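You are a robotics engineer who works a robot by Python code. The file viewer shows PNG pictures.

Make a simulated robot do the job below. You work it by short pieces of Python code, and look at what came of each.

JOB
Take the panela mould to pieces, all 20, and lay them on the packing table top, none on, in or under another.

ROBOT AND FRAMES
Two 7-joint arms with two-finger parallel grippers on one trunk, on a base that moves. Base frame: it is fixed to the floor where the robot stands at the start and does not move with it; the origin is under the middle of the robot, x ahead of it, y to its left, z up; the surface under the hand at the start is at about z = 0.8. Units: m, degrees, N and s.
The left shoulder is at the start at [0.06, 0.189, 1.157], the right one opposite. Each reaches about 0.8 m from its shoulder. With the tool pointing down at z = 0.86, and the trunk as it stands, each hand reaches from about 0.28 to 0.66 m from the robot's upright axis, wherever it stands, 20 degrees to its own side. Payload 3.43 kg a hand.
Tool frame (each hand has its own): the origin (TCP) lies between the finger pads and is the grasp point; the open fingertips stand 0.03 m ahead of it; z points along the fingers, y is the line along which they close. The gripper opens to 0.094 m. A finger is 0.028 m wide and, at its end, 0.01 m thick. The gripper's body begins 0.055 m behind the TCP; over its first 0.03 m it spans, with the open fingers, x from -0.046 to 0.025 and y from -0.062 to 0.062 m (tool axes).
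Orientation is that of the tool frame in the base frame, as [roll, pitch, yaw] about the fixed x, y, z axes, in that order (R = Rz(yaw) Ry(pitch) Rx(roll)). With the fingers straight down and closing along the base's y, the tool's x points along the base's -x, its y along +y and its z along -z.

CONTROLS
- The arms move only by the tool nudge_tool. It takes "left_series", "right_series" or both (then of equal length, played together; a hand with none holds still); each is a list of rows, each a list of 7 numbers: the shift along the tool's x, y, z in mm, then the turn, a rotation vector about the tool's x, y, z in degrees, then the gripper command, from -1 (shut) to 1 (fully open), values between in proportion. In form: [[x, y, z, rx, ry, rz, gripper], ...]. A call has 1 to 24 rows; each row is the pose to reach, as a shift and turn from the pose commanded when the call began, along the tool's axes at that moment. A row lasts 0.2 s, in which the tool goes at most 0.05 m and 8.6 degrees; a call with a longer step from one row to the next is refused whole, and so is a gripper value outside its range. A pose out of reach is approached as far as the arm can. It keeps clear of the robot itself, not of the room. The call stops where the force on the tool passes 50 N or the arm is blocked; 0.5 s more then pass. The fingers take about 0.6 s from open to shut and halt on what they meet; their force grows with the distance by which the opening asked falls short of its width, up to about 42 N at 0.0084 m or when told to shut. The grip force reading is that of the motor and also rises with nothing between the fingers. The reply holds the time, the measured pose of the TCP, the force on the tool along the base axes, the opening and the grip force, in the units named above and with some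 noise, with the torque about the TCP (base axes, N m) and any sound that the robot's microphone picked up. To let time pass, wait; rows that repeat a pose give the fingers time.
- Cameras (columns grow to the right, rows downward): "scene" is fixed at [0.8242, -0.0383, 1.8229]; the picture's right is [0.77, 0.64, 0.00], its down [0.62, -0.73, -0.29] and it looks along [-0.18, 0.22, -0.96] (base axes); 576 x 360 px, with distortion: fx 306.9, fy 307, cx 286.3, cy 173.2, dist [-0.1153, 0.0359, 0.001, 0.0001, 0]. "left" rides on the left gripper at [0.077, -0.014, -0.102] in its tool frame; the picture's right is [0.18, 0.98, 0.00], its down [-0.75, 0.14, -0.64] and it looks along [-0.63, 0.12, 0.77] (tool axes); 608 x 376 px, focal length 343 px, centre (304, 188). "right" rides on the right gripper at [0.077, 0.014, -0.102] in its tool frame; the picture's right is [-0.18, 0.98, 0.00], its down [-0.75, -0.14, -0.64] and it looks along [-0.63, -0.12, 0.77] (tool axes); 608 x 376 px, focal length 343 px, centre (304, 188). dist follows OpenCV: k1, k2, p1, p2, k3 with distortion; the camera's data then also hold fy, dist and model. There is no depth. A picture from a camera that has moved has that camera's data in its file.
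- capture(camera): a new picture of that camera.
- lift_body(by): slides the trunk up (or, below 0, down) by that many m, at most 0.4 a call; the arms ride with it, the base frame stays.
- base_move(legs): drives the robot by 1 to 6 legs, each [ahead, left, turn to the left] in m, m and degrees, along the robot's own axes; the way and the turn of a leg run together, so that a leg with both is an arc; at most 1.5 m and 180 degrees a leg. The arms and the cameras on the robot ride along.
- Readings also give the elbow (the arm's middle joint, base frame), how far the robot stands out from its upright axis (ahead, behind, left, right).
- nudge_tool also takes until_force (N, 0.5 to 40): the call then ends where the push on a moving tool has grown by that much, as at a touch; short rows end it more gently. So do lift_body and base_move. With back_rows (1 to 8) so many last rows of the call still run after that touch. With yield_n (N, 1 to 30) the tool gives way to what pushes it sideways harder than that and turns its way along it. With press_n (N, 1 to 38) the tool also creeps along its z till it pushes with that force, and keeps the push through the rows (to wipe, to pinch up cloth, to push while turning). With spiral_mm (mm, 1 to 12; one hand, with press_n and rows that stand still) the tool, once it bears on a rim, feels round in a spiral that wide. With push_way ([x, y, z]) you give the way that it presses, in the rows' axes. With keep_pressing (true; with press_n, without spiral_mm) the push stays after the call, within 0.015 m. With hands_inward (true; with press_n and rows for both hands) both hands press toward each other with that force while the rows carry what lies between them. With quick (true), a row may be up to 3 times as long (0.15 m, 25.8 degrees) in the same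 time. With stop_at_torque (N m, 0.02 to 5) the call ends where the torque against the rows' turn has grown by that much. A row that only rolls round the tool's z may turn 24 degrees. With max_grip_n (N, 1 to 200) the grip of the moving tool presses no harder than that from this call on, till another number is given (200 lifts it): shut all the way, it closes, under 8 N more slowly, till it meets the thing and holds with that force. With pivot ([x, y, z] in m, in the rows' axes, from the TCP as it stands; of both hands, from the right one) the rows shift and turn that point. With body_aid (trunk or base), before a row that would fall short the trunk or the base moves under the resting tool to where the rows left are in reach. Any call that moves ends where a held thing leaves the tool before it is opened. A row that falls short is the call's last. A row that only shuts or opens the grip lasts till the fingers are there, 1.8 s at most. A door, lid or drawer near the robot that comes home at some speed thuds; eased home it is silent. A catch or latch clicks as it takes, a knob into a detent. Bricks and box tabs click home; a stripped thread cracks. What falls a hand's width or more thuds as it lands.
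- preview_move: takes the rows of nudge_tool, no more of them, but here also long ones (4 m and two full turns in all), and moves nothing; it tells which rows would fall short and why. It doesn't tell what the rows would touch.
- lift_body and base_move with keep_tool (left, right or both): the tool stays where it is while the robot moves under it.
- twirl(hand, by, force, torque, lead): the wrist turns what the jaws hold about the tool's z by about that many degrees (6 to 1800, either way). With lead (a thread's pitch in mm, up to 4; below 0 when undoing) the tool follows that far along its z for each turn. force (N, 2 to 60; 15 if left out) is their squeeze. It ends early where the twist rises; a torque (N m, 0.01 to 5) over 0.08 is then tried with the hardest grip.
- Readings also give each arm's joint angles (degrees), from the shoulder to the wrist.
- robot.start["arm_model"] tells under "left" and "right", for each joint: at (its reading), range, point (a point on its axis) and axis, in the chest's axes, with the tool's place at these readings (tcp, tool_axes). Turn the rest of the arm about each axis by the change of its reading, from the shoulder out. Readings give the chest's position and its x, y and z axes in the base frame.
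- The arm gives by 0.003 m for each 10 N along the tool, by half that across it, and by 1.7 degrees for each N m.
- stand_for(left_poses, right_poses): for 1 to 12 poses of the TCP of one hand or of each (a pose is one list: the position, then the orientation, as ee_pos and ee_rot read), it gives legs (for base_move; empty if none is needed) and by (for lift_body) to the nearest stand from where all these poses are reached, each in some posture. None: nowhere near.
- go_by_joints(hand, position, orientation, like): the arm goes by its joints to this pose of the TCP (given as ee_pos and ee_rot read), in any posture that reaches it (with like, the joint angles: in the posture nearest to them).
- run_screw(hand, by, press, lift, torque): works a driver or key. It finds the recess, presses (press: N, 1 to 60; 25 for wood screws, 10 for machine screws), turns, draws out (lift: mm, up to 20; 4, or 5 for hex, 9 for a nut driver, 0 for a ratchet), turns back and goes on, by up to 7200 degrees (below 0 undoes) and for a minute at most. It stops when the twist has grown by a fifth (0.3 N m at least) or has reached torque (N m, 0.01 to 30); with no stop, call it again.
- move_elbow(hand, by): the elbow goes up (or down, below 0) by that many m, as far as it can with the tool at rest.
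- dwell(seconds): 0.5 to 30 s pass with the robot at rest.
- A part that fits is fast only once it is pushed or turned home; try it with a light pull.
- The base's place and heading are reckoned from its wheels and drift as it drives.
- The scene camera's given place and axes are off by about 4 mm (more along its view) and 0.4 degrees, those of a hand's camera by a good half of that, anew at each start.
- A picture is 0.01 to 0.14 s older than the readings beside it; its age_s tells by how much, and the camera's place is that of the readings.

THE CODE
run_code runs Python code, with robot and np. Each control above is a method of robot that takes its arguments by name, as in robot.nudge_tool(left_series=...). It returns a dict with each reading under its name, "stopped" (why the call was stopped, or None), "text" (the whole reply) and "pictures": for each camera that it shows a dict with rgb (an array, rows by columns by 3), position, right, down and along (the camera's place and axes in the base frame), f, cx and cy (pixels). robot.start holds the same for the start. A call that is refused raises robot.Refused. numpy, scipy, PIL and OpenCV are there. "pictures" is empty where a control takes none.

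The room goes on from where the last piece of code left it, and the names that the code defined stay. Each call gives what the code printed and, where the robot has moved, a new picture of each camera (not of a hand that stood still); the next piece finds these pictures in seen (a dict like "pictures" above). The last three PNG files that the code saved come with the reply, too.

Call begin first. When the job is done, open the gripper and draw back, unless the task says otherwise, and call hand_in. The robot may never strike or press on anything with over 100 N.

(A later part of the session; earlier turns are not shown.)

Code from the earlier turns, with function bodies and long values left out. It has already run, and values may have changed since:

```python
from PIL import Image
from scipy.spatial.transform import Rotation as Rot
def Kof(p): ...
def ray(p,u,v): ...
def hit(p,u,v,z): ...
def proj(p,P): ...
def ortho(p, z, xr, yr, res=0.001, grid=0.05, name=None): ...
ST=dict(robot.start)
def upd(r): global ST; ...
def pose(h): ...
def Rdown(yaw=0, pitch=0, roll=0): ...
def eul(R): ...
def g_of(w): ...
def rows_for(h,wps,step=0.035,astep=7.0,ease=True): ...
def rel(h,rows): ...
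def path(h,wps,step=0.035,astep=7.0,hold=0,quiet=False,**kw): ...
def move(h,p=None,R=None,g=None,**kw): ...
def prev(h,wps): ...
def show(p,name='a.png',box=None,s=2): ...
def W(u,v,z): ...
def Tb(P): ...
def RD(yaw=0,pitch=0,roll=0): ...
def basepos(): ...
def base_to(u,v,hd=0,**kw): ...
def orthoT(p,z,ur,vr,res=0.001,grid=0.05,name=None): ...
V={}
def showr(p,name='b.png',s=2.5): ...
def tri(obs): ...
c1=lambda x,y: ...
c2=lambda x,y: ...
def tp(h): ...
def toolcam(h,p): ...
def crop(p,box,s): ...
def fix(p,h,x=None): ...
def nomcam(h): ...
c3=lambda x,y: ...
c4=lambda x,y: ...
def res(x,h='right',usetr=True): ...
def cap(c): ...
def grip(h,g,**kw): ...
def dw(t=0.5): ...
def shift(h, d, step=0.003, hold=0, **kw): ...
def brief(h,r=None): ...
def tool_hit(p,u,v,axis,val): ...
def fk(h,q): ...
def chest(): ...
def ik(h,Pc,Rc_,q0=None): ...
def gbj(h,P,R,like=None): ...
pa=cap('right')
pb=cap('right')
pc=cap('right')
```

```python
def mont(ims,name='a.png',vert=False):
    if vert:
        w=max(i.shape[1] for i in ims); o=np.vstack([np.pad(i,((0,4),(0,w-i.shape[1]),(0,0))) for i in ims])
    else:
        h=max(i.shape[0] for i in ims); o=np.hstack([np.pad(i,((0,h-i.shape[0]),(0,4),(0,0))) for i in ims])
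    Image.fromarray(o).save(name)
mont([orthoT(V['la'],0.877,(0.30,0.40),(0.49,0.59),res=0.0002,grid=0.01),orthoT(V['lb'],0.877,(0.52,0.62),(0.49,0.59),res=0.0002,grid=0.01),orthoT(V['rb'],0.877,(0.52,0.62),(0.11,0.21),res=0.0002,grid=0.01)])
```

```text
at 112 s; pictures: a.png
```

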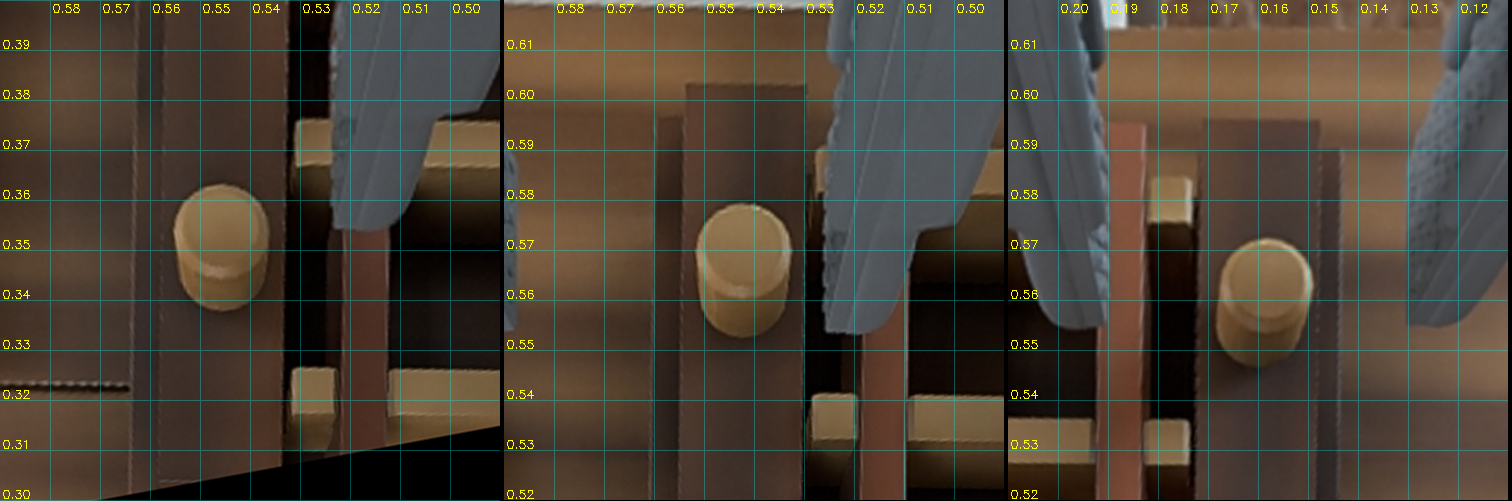

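```python
def goto(h,P,R=None,g=None,tol=0.0012,**kw):
    r=move(h,P,R,g,hold=1,quiet=True,**kw)
    if r['stopped']: return r
    if np.linalg.norm(pose(h)[0]-P)>tol:
        kw2={k:v for k,v in kw.items() if k!='step'}
        r=move(h,P,R,g,hold=1,quiet=True,**kw2)
    brief(h,r); return r
def pull_peg(h,u,v):
    goto(h,W(u,v,0.92),RD(0,0),g_of(0.034))
    r=goto(h,W(u,v,0.8948),RD(0,0),step=0.005,until_force=5)
    if r['stopped']: return False
    grip(h,-1,max_grip_n=200)
    if not 0.015<ST[h+'_grip_width']<0.02: print('bad width'); return False
    r=shift(h,(0,0,0.012),step=0.001,until_force=18,hold=1)
    if r['stopped']: return False
    r=shift(h,(0,0,0.014),step=0.001,until_force=14,hold=1)
    if r['stopped']: return False
    if abs(ST[h+'_ft_force'][2])>3: print('still loaded'); return False
    r=shift(h,(0,0,0.03),step=0.004,until_force=6)
    return not r['stopped']
ok=pull_peg('right',0.564,0.1585)
if ok: ok=pull_peg('left',0.571,0.542)
print(ok)
```

```text
right T=[0.5642 0.1587 0.9189] F=[-0.1 -0.4  0.3] M=[ 0.    0.   -0.01] w=0.0343 gf=0.0
right T=[0.5666 0.1591 0.8948] F=[ 0.2  0.2 -0.2] M=[-0.01 -0.02  0.02] w=0.0343 gf=0.0
right T=[0.5666 0.1586 0.8945] F=[-0.2  0.3  0.5] M=[-0.02 -0.03  0.01] w=0.0174 gf=42.0
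right T=[0.566  0.1585 0.903 ] F=[ -1.6  -1.2 -10.6] M=[-0.09 -0.01  0.01] w=0.0174 gf=42.1
right T=[0.5647 0.1593 0.9201] F=[0.2 0.  0.6] M=[-0.02  0.01  0.  ] w=0.0174 gf=42.1 | heard: pop
right T=[0.5632 0.1587 0.9247] F=[ 0.4 -0.1 -0.3] M=[-0.01 -0.02 -0.02] w=0.0174 gf=42.0 | right hand out of reach, approached as far as the arm can: row 2 (row 2: joint 6 at its end (1 is at the shoulder); short by 0.005 m and 0.0 degrees)
left T=[0.5679 0.5431 0.9188] F=[ 0.2  0.  -0.5] M=[-0.01 -0.01  0.  ] w=0.0342 gf=0.0
left T=[0.5703 0.5429 0.8949] F=[-0.6 -0.8  0.5] M=[0.01 0.03 0.02] w=0.0342 gf=0.0
left T=[0.5704 0.5431 0.8949] F=[-0.4  1.4  0.5] M=[ 0.07 -0.01 -0.01] w=0.0175 gf=42.3
left T=[0.5717 0.5443 0.9021] F=[  1.1   2.5 -11.3] M=[ 0.09 -0.07  0.  ] w=0.0175 gf=42.1
left T=[0.5695 0.543  0.918 ] F=[ 0.1  0.7 -0.4] M=[-0.01  0.04  0.  ] w=0.0175 gf=42.0 | heard: pop
left T=[0.5679 0.5434 0.926 ] F=[-0.2  0.6 -0.3] M=[ 0.01  0.02 -0.02] w=0.0175 gf=41.7 | left hand out of reach, approached as far as the arm can: row 3 (row 3: joint 6 at its end (1 is at the shoulder); short by 0.005 m and 0.0 degrees)
True
at 135 s; pictures: scene, right, left
```

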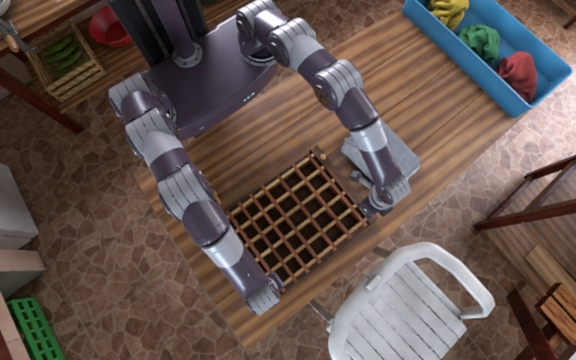

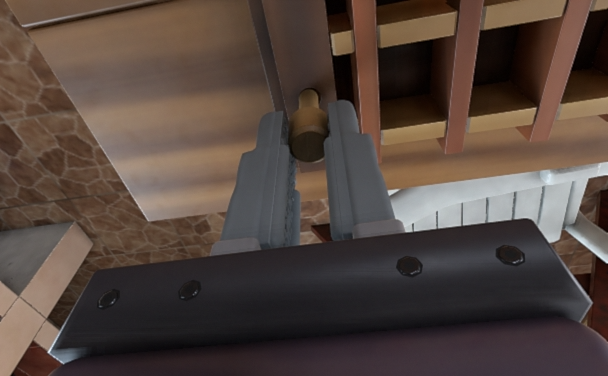

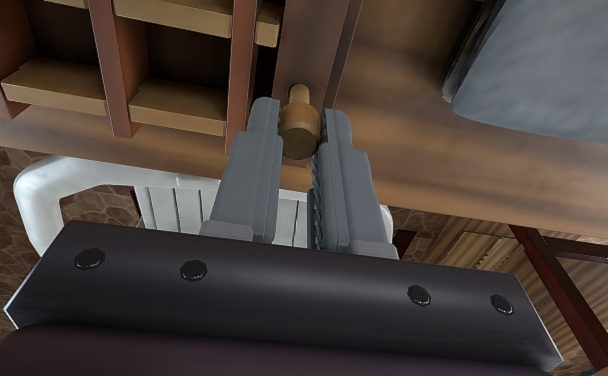

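```python
def lift(by,**kw):
    r=upd(robot.lift_body(by=by,**kw)); print('chest z',ST['chest position'][2],r['stopped']); return r
lift(0.06,until_force=6); brief('right'); brief('left')
move('right',W(0.42,0.17,0.99),RD(0,0)); move('left',W(0.42,0.55,0.99),RD(0,0))
base_to(-0.26,0.37)
def lay_peg(h,u,v,yaw=0):
    d=Rot.from_euler('z',yaw,degrees=True).apply([1,0,0])
    Q=lambda s,z:W(u+d[0]*s,v+d[1]*s,z)
    move(h,Q(0.01,0.99),RD(yaw,3),quiet=True)
    gbj(h,Q(0,0.95),RD(yaw,45))
    goto(h,Q(0,0.868),RD(yaw,45),step=0.02)
    grip(h,-1,max_grip_n=3)
    r=move(h,Q(0,0.849),step=0.003,until_force=6,quiet=True)
    r=path(h,[(Q(-0.003,0.842),None,None),(Q(-0.007,0.8345),None,None)],step=0.001,until_force=7,hold=2)
    if tp(h)[2]>0.8375:
        r=move(h,Q(-0.007,0.8345),step=0.001,until_force=7,hold=2)
    if tp(h)[2]>0.839: print('not down'); return False
    grip(h,g_of(0.024),max_grip_n=200); dw(1.5); pb=cap(h)
    grip(h,g_of(0.04)); dw(1.5); pc=cap(h)
    mont([crop(q,(230,40,390,220),3) for q in (pb,pc)],h+'.png')
    move(h,Q(-0.015,0.95),hold=1,quiet=True)
    gbj(h,Q(0.03,0.98),RD(0,0)); return True
lay_peg('right',0.21,0.29,12)
```

```text
chest z 1.2398 None
right T=[0.5646 0.1591 0.9831] F=[ 0.4 -0.6 -0.4] M=[-0.05 -0.01  0.01] w=0.0174 gf=41.7
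left T=[0.5689 0.5441 0.9862] F=[-0.1  0.7  0.4] M=[-0.02  0.01 -0.01] w=0.0175 gf=41.6
right T=[0.419  0.1699 0.9906] F=[ 0.7 -0.7  0.5] M=[-0.01  0.01 -0.01] w=0.0174 gf=41.9
left T=[0.416  0.5487 0.9907] F=[-0.5  0.7 -0.2] M=[ 0.02 -0.01  0.01] w=0.0175 gf=41.8
base (array([-0.261 ,  0.3727]), 0.0) stop None
right T=[0.2103 0.2885 0.9497] F=[-0.4  0.1  0. ] M=[ 0.03 -0.03 -0.01] w=0.0174 gf=42.2
[-15.9, 35.8, 43.0, 104.5, 3.6, -48.2, 0.2]
right T=[0.2086 0.2901 0.8693] F=[ 0.6 -0.3  0. ] M=[-0.01 -0.01 -0.02] w=0.0174 gf=41.9
right T=[0.2091 0.2904 0.8695] F=[ 0.  -0.5 -0.1] M=[-0.    0.02  0.  ] w=0.0181 gf=4.8
right T=[0.2049 0.287  0.8348] F=[-0.5  0.2  0.4] M=[-0.02 -0.06 -0.05] w=0.0182 gf=4.7
right T=[0.2048 0.2878 0.8342] F=[-0.1 -0.3 -0.7] M=[0.01 0.02 0.  ] w=0.0243 gf=0.1
right T=[0.2042 0.2885 0.8343] F=[-0.5  0.5  0. ] M=[ 0.02 -0.03 -0.01] w=0.0402 gf=0.0
right T=[0.2375 0.2968 0.98  ] F=[0.4 0.3 0. ] M=[-0.02  0.01  0.01] w=0.0402 gf=0.1
[-14.5, 46.6, 15.9, 84.8, -0.2, 32.4, 14.6]
at 165 s; pictures: scene, right, left, right.png
```

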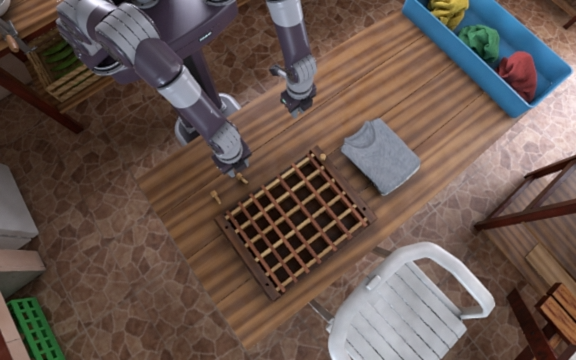

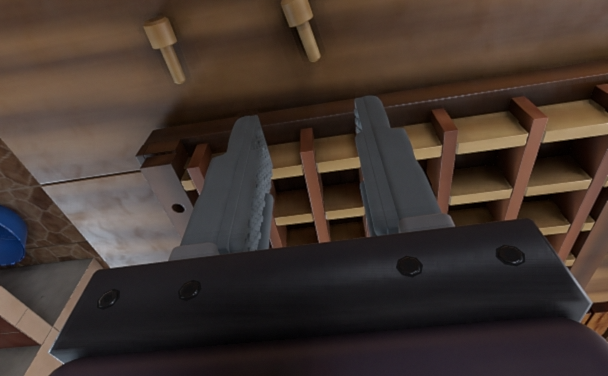

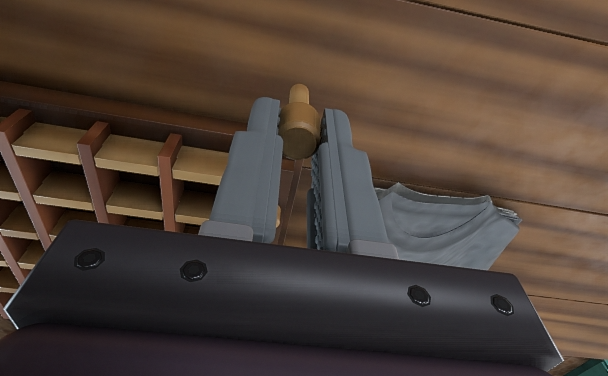

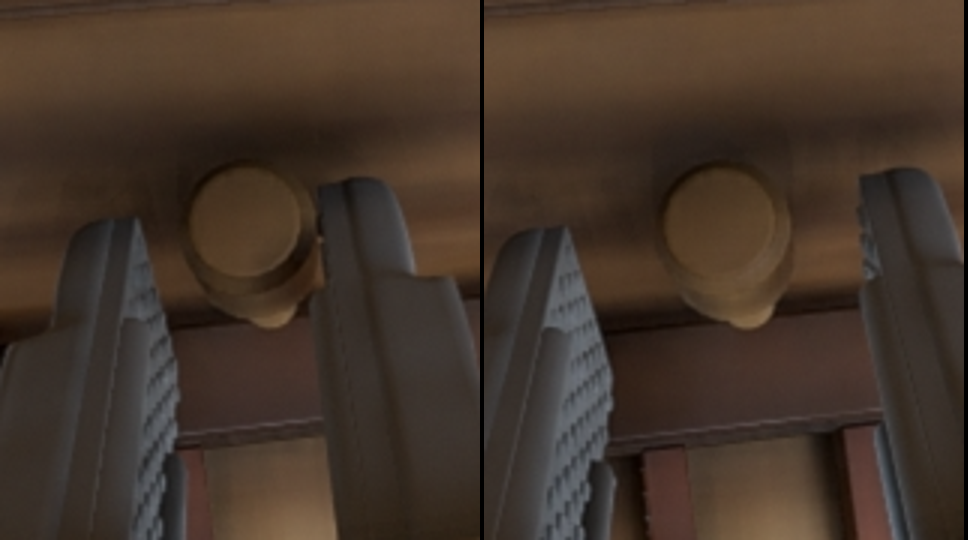

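```python
move('right',W(0.2,0.12,1.0),RD(0,0),quiet=True)
ok=lay_peg('left',0.21,0.45,-12)
if ok:
    base_to(-0.19,0.37)
    goto('left',W(0.345,0.546,0.93),RD(0,0),g_of(0.05)); V['la']=cap('left')
    mont([orthoT(V['la'],0.877,(0.30,0.40),(0.49,0.59),res=0.0002,grid=0.01)])
```

```text
left T=[0.2108 0.4504 0.9514] F=[-0.1  0.5 -0.1] M=[ 0.03 -0.01  0.02] w=0.0175 gf=41.8
[-17.2, 35.6, 42.5, 104.9, 5.2, -48.2, 0.2]
left T=[0.2105 0.4488 0.8676] F=[ 0.7 -1.1 -0.2] M=[-0.01  0.03  0.01] w=0.0175 gf=41.8
left T=[0.2108 0.4491 0.8671] F=[-0.2 -0.2  0.1] M=[0.01 0.   0.  ] w=0.0180 gf=5.4
left T=[0.2028 0.4504 0.8333] F=[ 0.2 -0.3  0. ] M=[-0.02 -0.05  0.  ] w=0.0181 gf=4.0
left T=[0.203  0.4506 0.8335] F=[-0.3 -0.2  0.1] M=[ 0.01  0.   -0.02] w=0.0245 gf=0.2
left T=[0.2031 0.4507 0.8337] F=[-0.1 -0.8  0.7] M=[ 0.03  0.01 -0.01] w=0.0405 gf=0.0
left T=[0.2407 0.4418 0.9803] F=[ 0.9 -0.3  0.6] M=[0.01 0.01 0.02] w=0.0405 gf=0.1
[-15.1, 47.0, 15.7, 83.9, -0.1, 33.6, 15.1]
base (array([-0.186 ,  0.3662]), 0.20000000000000107) stop None
left T=[0.3441 0.5473 0.9302] F=[-0.6  0.4 -0.2] M=[ 0.03  0.01 -0.02] w=0.0504 gf=0.0
at 191 s; pictures: scene, right, left, left.png, a.png
```

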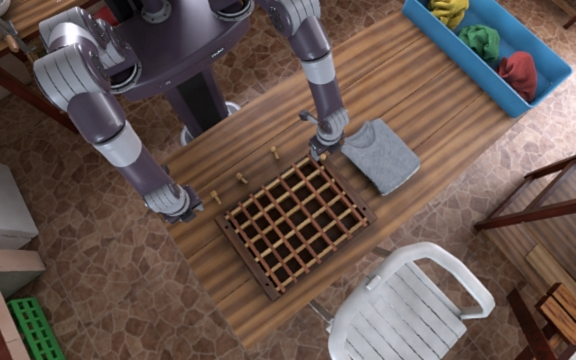

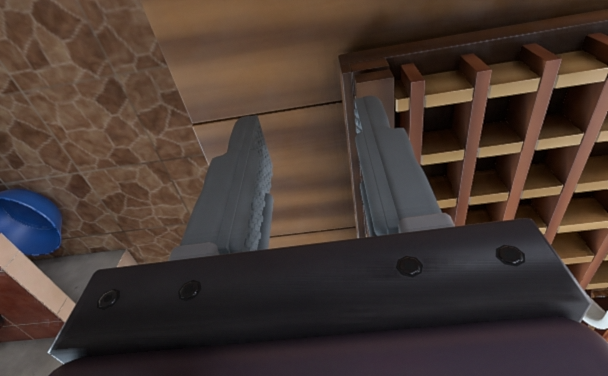

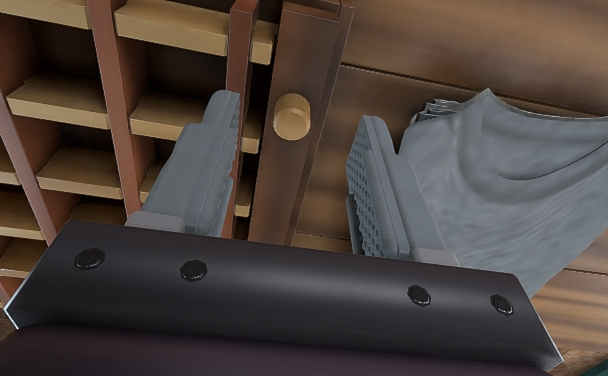

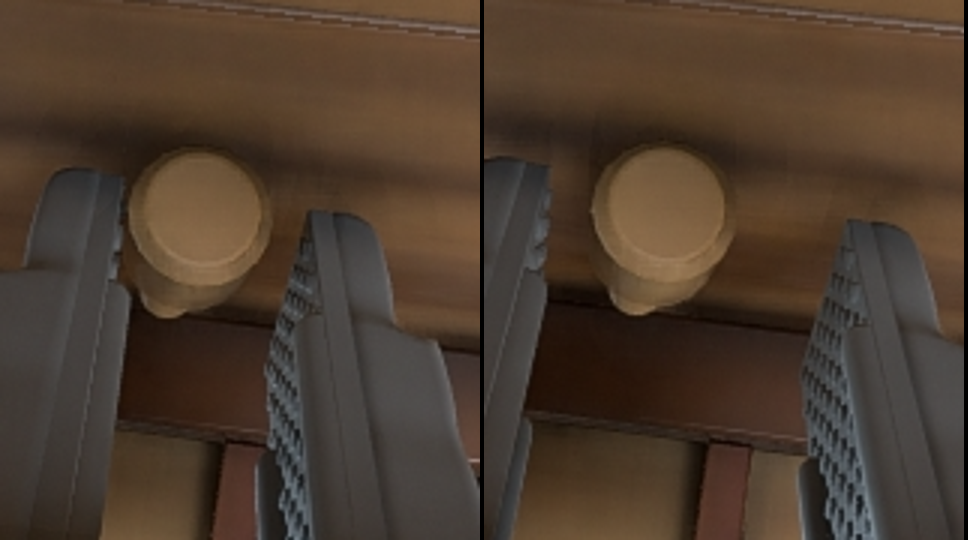

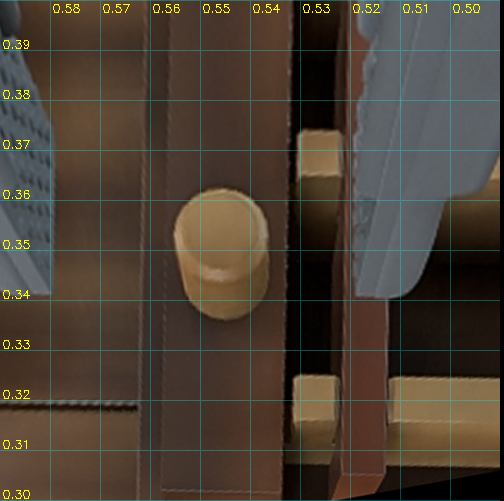

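```python
ok=pull_peg('left',0.3535,0.5458)
if ok and tp('left')[2]>0.94:
    move('left',W(0.34,0.546,0.99),quiet=True)
    base_to(-0.25,0.37)
    lay_peg('left',0.21,0.55,0)
```

```text
left T=[0.3558 0.5453 0.9193] F=[ 0.7 -0.   0.5] M=[ 0.    0.04 -0.03] w=0.0347 gf=0.1
left T=[0.352 0.544 0.894] F=[-0.4  0.8  0.1] M=[0.   0.03 0.04] w=0.0347 gf=0.2
left T=[0.3525 0.5442 0.8941] F=[ 0.3 -1.2  0. ] M=[-0.02 -0.02 -0.01] w=0.0174 gf=42.3
left T=[0.3524 0.5452 0.9026] F=[ -0.6   0.4 -10.2] M=[ 0.04 -0.    0.  ] w=0.0174 gf=42.1
left T=[0.3521 0.5456 0.9204] F=[ 0.7 -0.4  0.3] M=[0.03 0.01 0.01] w=0.0174 gf=42.0 | heard: pop
left T=[0.3533 0.545  0.9504] F=[-0.2 -0.3  0.2] M=[ 0.03  0.02 -0.04] w=0.0174 gf=42.2
base (array([-0.2524,  0.3743]), 0.10000000000000142) stop None
left T=[0.2106 0.5498 0.9489] F=[ 0.1 -0.5  0. ] M=[-0.02 -0.02  0.02] w=0.0174 gf=42.3
[-2.7, 33.2, 47.1, 105.9, 2.3, -51.4, 0.5]
left T=[0.2103 0.5493 0.8674] F=[ 0.5 -0.1 -0.1] M=[ 0.02 -0.01  0.01] w=0.0174 gf=42.4
left T=[0.2109 0.5491 0.8679] F=[ 0.1  0.6 -0.3] M=[0.01 0.   0.  ] w=0.0185 gf=5.1
left T=[0.2042 0.5496 0.8341] F=[-0.9 -0.9 -0.6] M=[-0.02 -0.    0.  ] w=0.0185 gf=5.3
left T=[0.2046 0.5487 0.8349] F=[ 0.1  0.7 -0.4] M=[-0.02  0.01 -0.01] w=0.0239 gf=0.0
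left T=[0.2047 0.5491 0.835 ] F=[-0.1 -0.4 -0.1] M=[ 0.01 -0.01  0.04] w=0.0400 gf=0.1
left T=[0.2403 0.5501 0.9811] F=[ 0.2 -0.3  0.4] M=[ 0.01  0.01 -0.02] w=0.0400 gf=0.1
[-1.6, 44.3, 17.2, 89.2, 0.1, 29.0, 1.4]
at 225 s; pictures: scene, right, left, left.png
```

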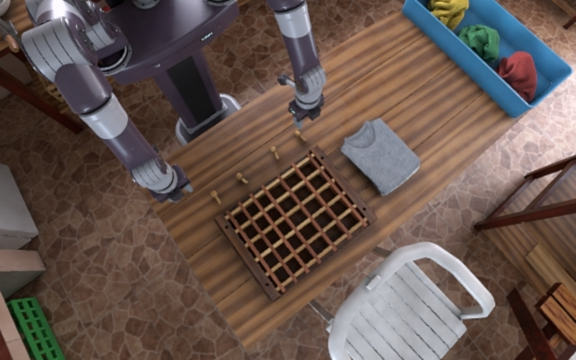

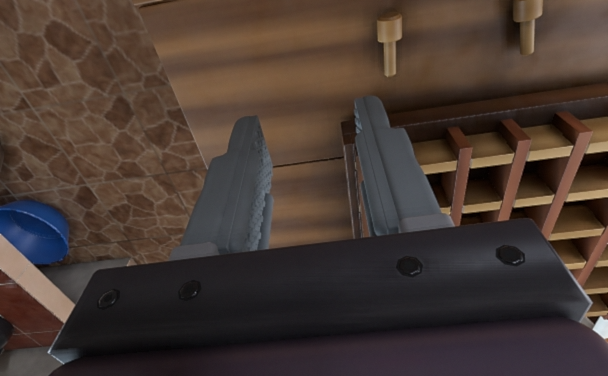

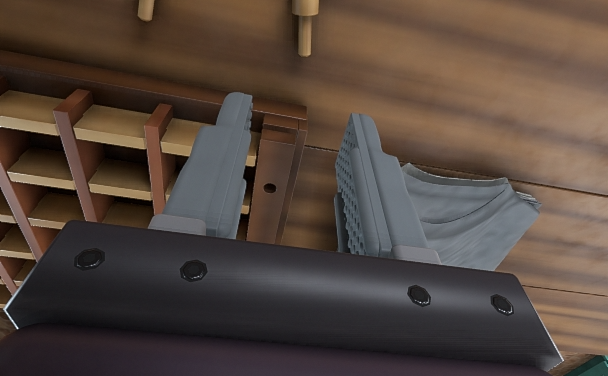

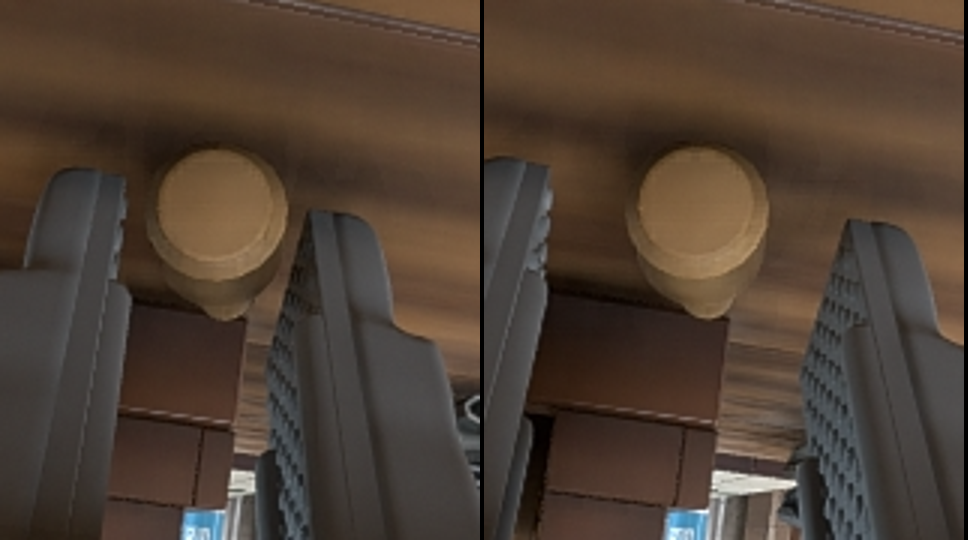

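```python
base_to(-0.07,0.37,until_force=15)
goto('right',W(0.45,0.16,0.935),RD(0,0),g_of(0.07)); V['r']=cap('right')
goto('left',W(0.45,0.547,0.935),RD(0,0),g_of(0.07)); V['l']=cap('left')
mont([orthoT(V['l'],0.862,(0.39,0.53),(0.46,0.60),res=0.0002,grid=0.01),orthoT(V['r'],0.862,(0.39,0.53),(0.12,0.26),res=0.0002,grid=0.01)])
```

```text
base (array([-0.0709,  0.367 ]), 0.10000000000000142) stop None
right T=[0.4506 0.1595 0.9344] F=[ 0.4  0.4 -0.2] M=[ 0.01  0.02 -0.01] w=0.0701 gf=0.1
left T=[0.4478 0.5486 0.9368] F=[-0.1  1.   0.5] M=[ 0.03 -0.03 -0.01] w=0.0700 gf=0.0
at 233 s; pictures: scene, right, left, a.png
```

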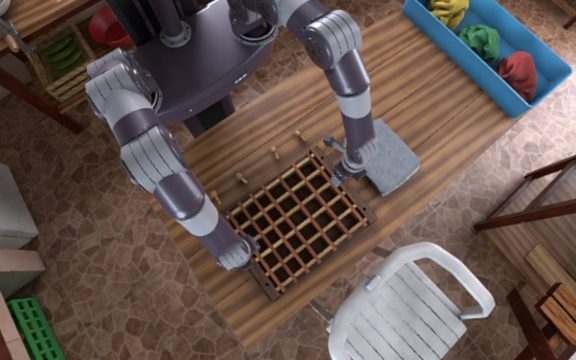

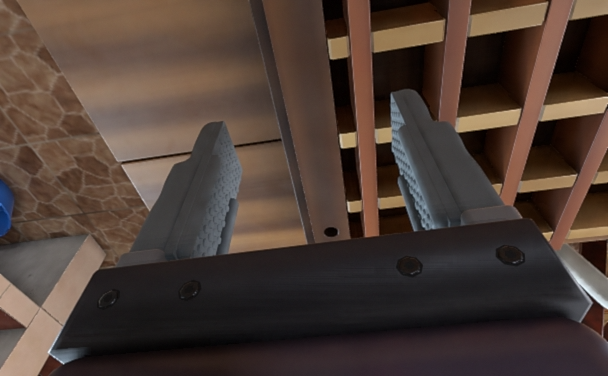

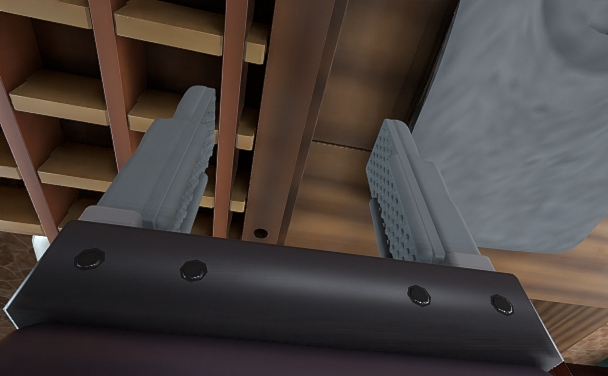

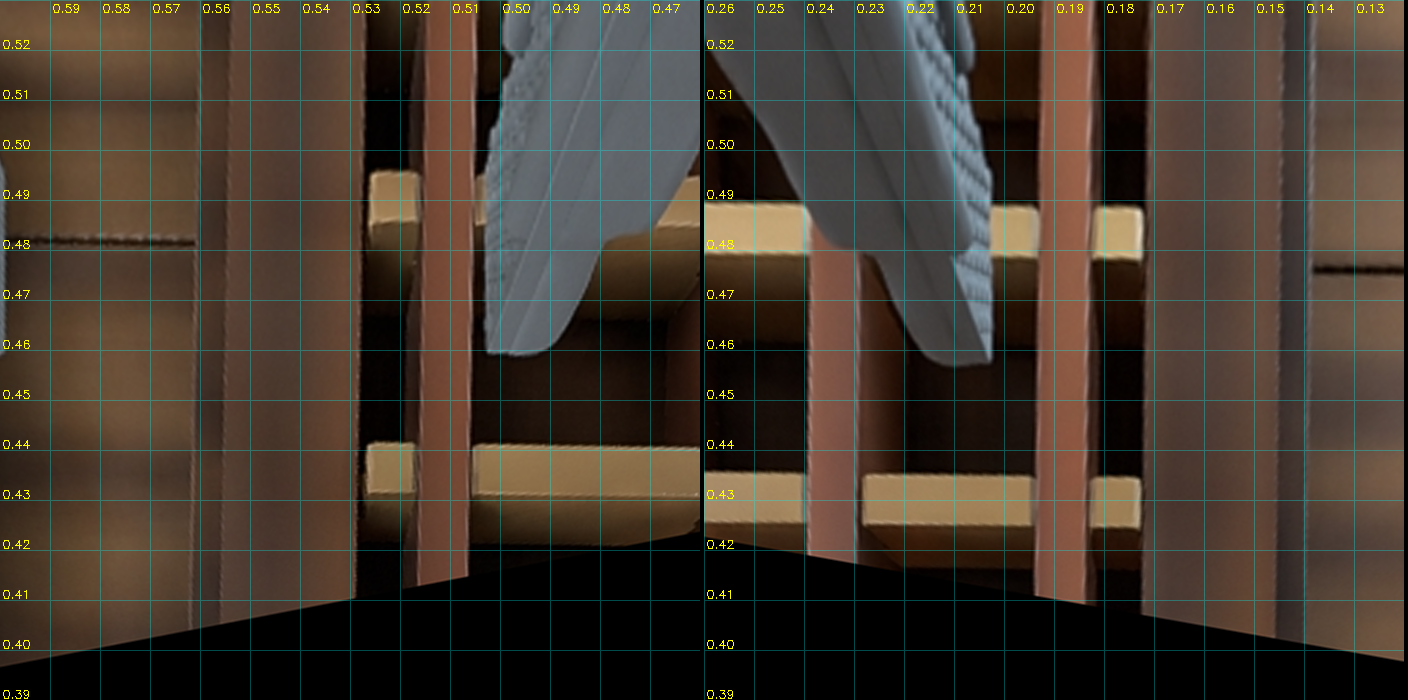

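```python
def slide_bar(h,u,v,sg):
    grip(h,-1,max_grip_n=200)
    goto(h,W(u,v,0.899),RD(0,0),step=0.01)
    r=move(h,W(u,v,0.886),step=0.001,until_force=2)
    r=shift(h,(0,sg*0.007,0),step=0.001,press_n=3,hold=1)
    shift(h,(0,0,0.035),step=0.01)
    grip(h,g_of(0.07))
slide_bar('right',0.457,0.157,-1)
slide_bar('left',0.463,0.5435,1)
V['r']=cap('right'); V['l']=cap('left')
mont([orthoT(V['l'],0.862,(0.40,0.58),(0.47,0.61),res=0.00025,grid=0.01),orthoT(V['r'],0.862,(0.40,0.58),(0.10,0.24),res=0.00025,grid=0.01)])
```

```text
right T=[0.4505 0.1584 0.9344] F=[-0.2 -0.2  0.4] M=[ 0.   -0.02  0.  ] w=0.0000 gf=33.0
right T=[0.4572 0.1572 0.8984] F=[-0.1 -0.1  1.5] M=[-0.01 -0.01  0.  ] w=0.0000 gf=32.0
right T=[0.4566 0.1564 0.8925] F=[-0.1  0.5  0.6] M=[ 0.01 -0.01  0.01] w=0.0000 gf=32.7 STOP:stopped in row 11 (right hand): the force on the tool changed by as much as was asked; the commanded pose now 
right T=[0.4574 0.1503 0.8918] F=[0.2 3.4 3. ] M=[ 0.08  0.07 -0.04] w=0.0000 gf=32.8
right T=[0.4577 0.1507 0.9261] F=[-0.7 -0.2 -0.4] M=[-0.    0.01 -0.02] w=0.0000 gf=33.0
right T=[0.458  0.1508 0.9261] F=[ 0.4  0.1 -0.4] M=[ 0.02  0.   -0.02] w=0.0702 gf=0.0
left T=[0.4479 0.5488 0.937 ] F=[ 0.1  0.1 -0.2] M=[-0.03  0.02  0.01] w=0.0003 gf=32.2
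left T=[0.4616 0.5441 0.8967] F=[ 0.6 -0.1  0.2] M=[-0.02  0.01  0.01] w=0.0003 gf=32.2
left T=[0.464  0.5422 0.8931] F=[-0.1  0.1  0.1] M=[-0.01  0.03  0.01] w=0.0003 gf=32.2 STOP:stopped in row 9 (left hand): the force on the tool changed by as much as was asked; the commanded pose now li
left T=[0.463  0.5495 0.8921] F=[-0.4 -0.9  3.6] M=[-0.05  0.06  0.02] w=0.0003 gf=32.6
left T=[0.4625 0.5502 0.9265] F=[-0.1  0.3  0.5] M=[-0.02 -0.    0.01] w=0.0003 gf=31.9
left T=[0.4628 0.5504 0.9265] F=[-0.4 -0.4  0.4] M=[0.01 0.   0.02] w=0.0699 gf=0.1
at 252 s; pictures: scene, right, left, a.png
```

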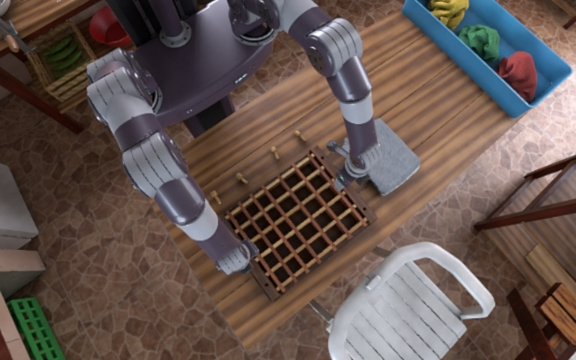

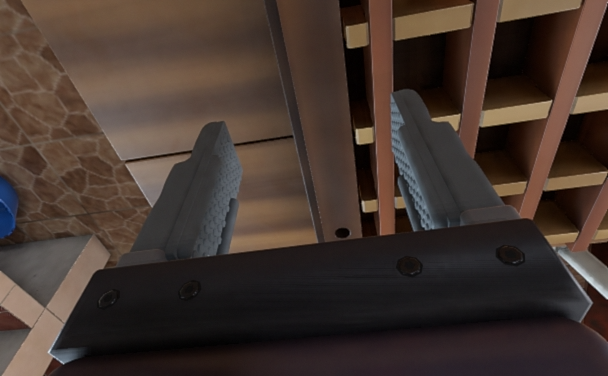

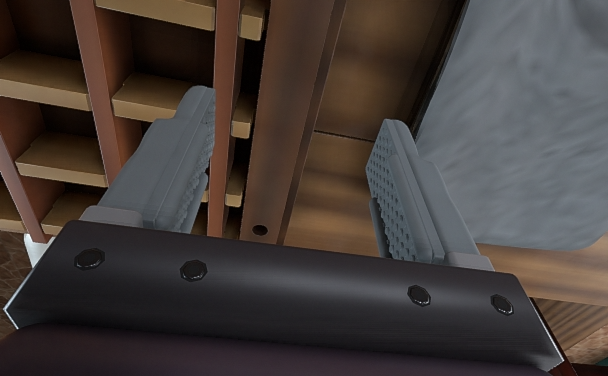

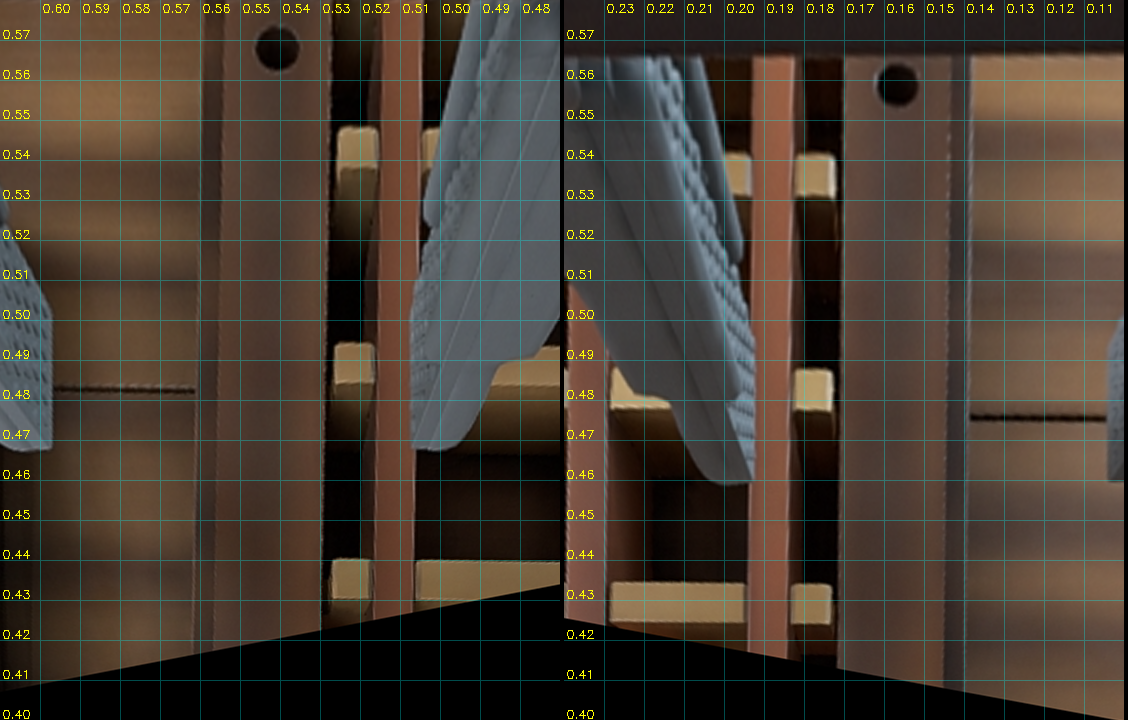

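```python
goto('right',W(0.456,0.158,0.896),RD(-0.8,0),g_of(0.029),step=0.01)
p=cap('right'); V['r']=p
o=orthoT(p,0.8625,(0.425,0.505),(0.125,0.205),res=0.0001,grid=0.005)
mont([o,crop(p,(240,50,400,200),5)]); print(tp('right'),Tb(p['toolP']))
```

```text
right T=[0.4575 0.1565 0.8964] F=[-0.4  0.5 -0.8] M=[-0.01  0.03  0.01] w=0.0289 gf=0.0
[0.4575 0.1565 0.8964] [0.4574 0.1571 0.8958]
at 253 s; pictures: scene, right, a.png
```

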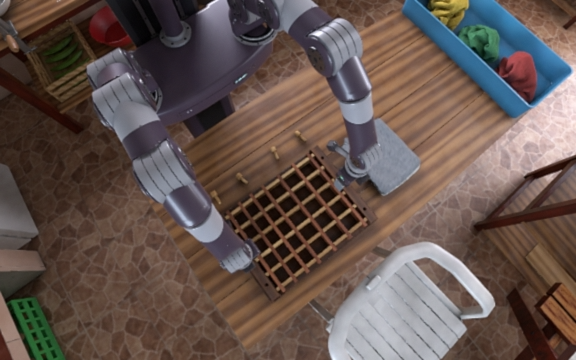

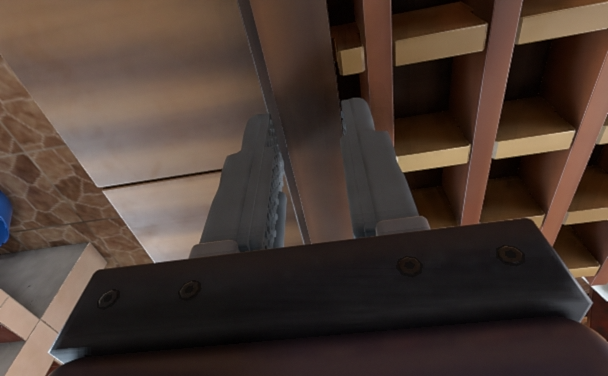

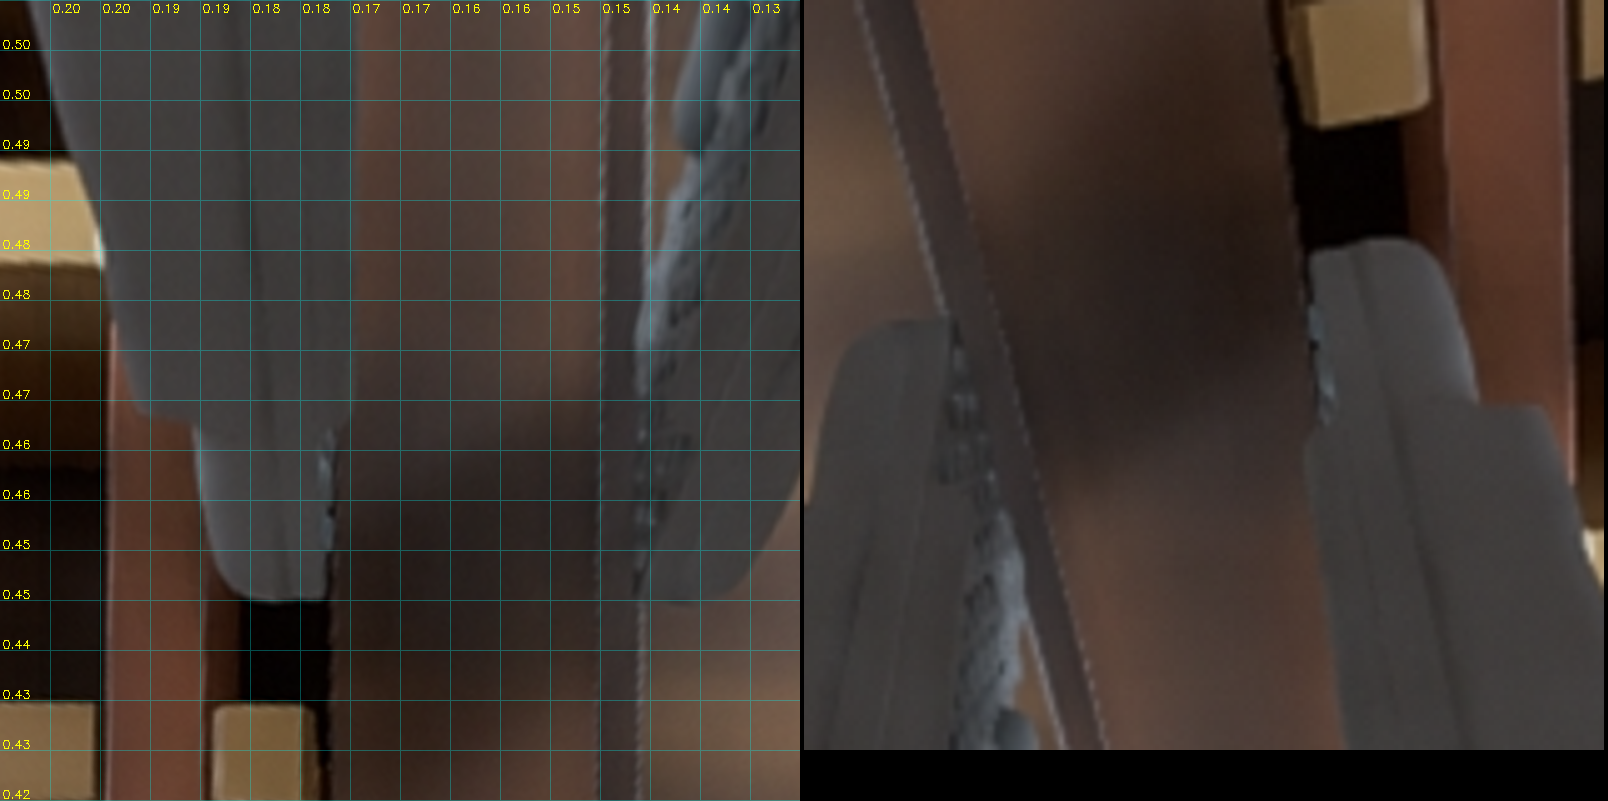

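```python
shift('right',(0,0.0007,0),hold=1)
r=shift('right',(0,0,-0.0135),step=0.001,until_force=4,hold=1)
if not r['stopped']:
    grip('right',-1,max_grip_n=200)
    r=shift('right',(0,0,0.01),step=0.001,until_force=8,hold=1)
p=cap('right'); show(p,'a.png',s=2)
```

```text
right T=[0.4575 0.1566 0.8964] F=[-0.3 -0.5  1.2] M=[-0.01  0.01  0.01] w=0.0289 gf=0.1
right T=[0.4568 0.1561 0.8842] F=[-0.3 -1.4 -0.3] M=[ 0.05 -0.02  0.  ] w=0.0289 gf=0.1
right T=[0.4558 0.1568 0.8842] F=[0.5 0.7 1.4] M=[ 0.01  0.29 -0.02] w=0.0259 gf=42.1
right T=[0.4565 0.1563 0.8929] F=[-0.2 -0.7 -0.6] M=[ 0.04 -0.03  0.  ] w=0.0259 gf=42.3
at 261 s; pictures: scene, right, a.png
```

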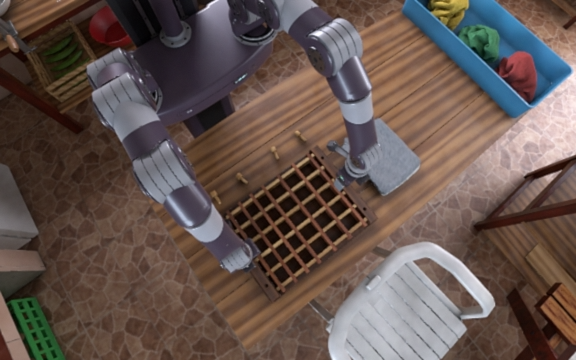

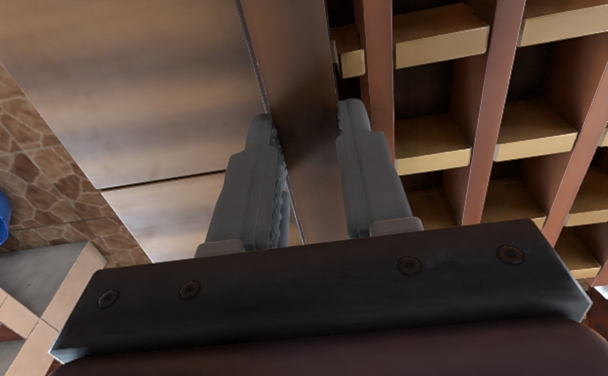

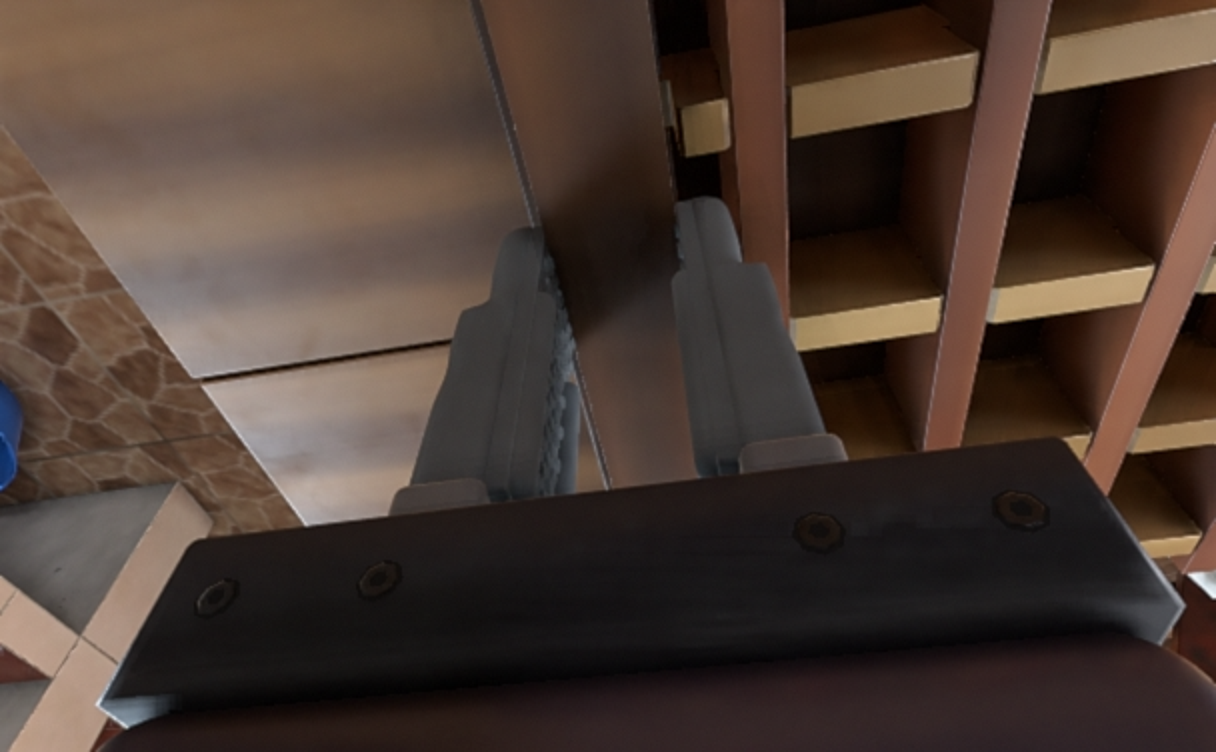

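```python
shift('right',(0,0,0.04),step=0.005,until_force=5)
move('right',W(0.457,0.075,0.93),RD(0,0),step=0.02)
p=cap('right')
move('right',W(0.457,0.075,0.865),step=0.01)
r=move('right',W(0.457,0.075,0.833),step=0.002,until_force=3)
show(p,'a.png',s=2)
```

```text
right T=[0.4555 0.157  0.9339] F=[ 0.7 -0.9 -0.9] M=[ 0.03 -0.01  0.  ] w=0.0259 gf=41.8
right T=[0.4581 0.0743 0.9287] F=[-0.6 -0.9 -0.2] M=[-0.03  0.    0.  ] w=0.0259 gf=41.9
right T=[0.4571 0.0764 0.866 ] F=[ 0.6 -0.2 -0.7] M=[0. 0. 0.] w=0.0259 gf=42.4
right T=[0.458  0.0735 0.8363] F=[ 0.3 -0.2  0.9] M=[ 0.03 -0.17 -0.01] w=0.0259 gf=41.9 STOP:stopped in row 16 (right hand): the force on the tool changed by as much as was asked; the commanded pose now
at 270 s; pictures: scene, right, a.png
```

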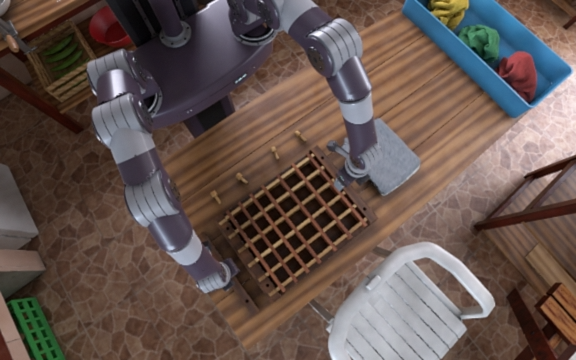

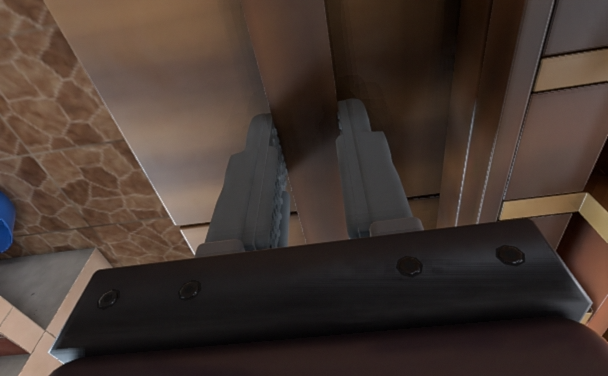

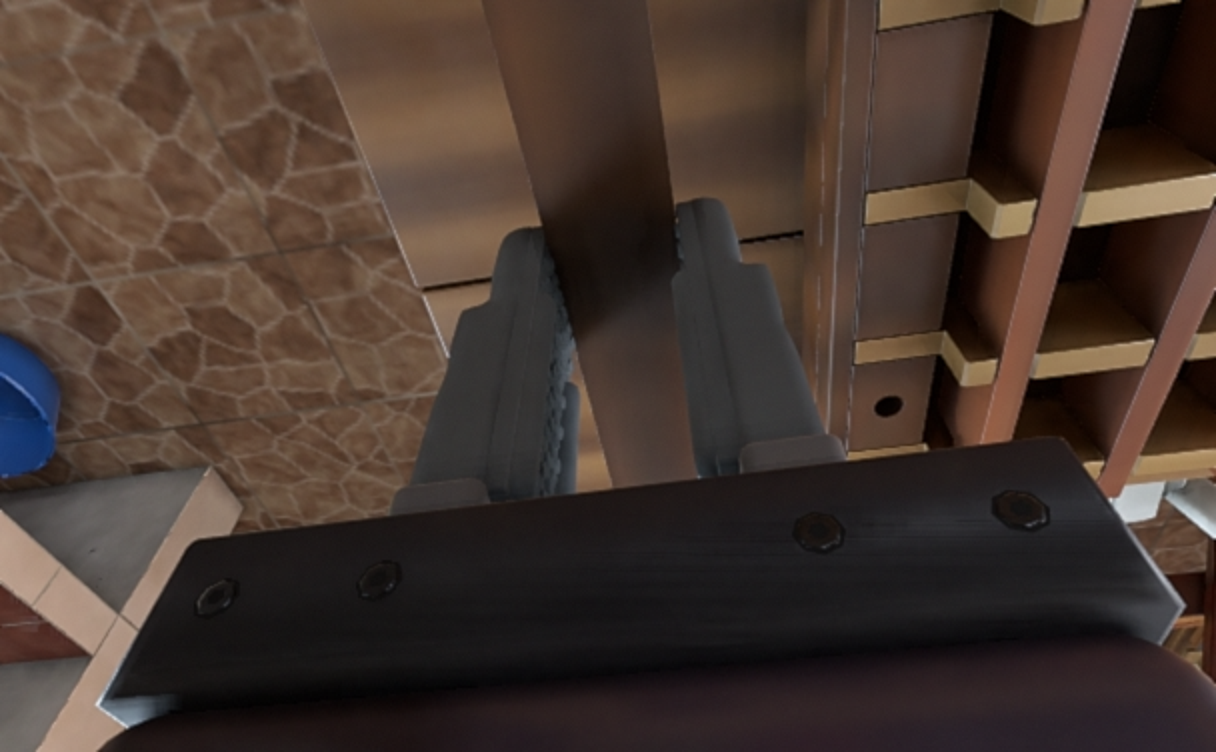

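```python
grip('right',g_of(0.04))
move('right',W(0.457,0.075,0.93),step=0.02,quiet=True)
move('right',W(0.33,0.10,0.98),quiet=True)
goto('left',W(0.462,0.5425,0.896),RD(-0.8,0),g_of(0.029),step=0.01)
p=cap('left'); V['l']=p
o=orthoT(p,0.8625,(0.43,0.51),(0.50,0.58),res=0.0001,grid=0.01)
mont([o]); print(tp('left'),Tb(p['toolP']))
```

```text
right T=[0.4569 0.0745 0.8367] F=[-0.  -0.4 -0.5] M=[-0.01 -0.    0.  ] w=0.0400 gf=0.0
left T=[0.4629 0.5425 0.8964] F=[ 1.  -0.4 -0.1] M=[-0.04 -0.01 -0.03] w=0.0290 gf=0.0
[0.4629 0.5425 0.8964] [0.4636 0.5411 0.8986]
at 274 s; pictures: scene, right, left, a.png
```

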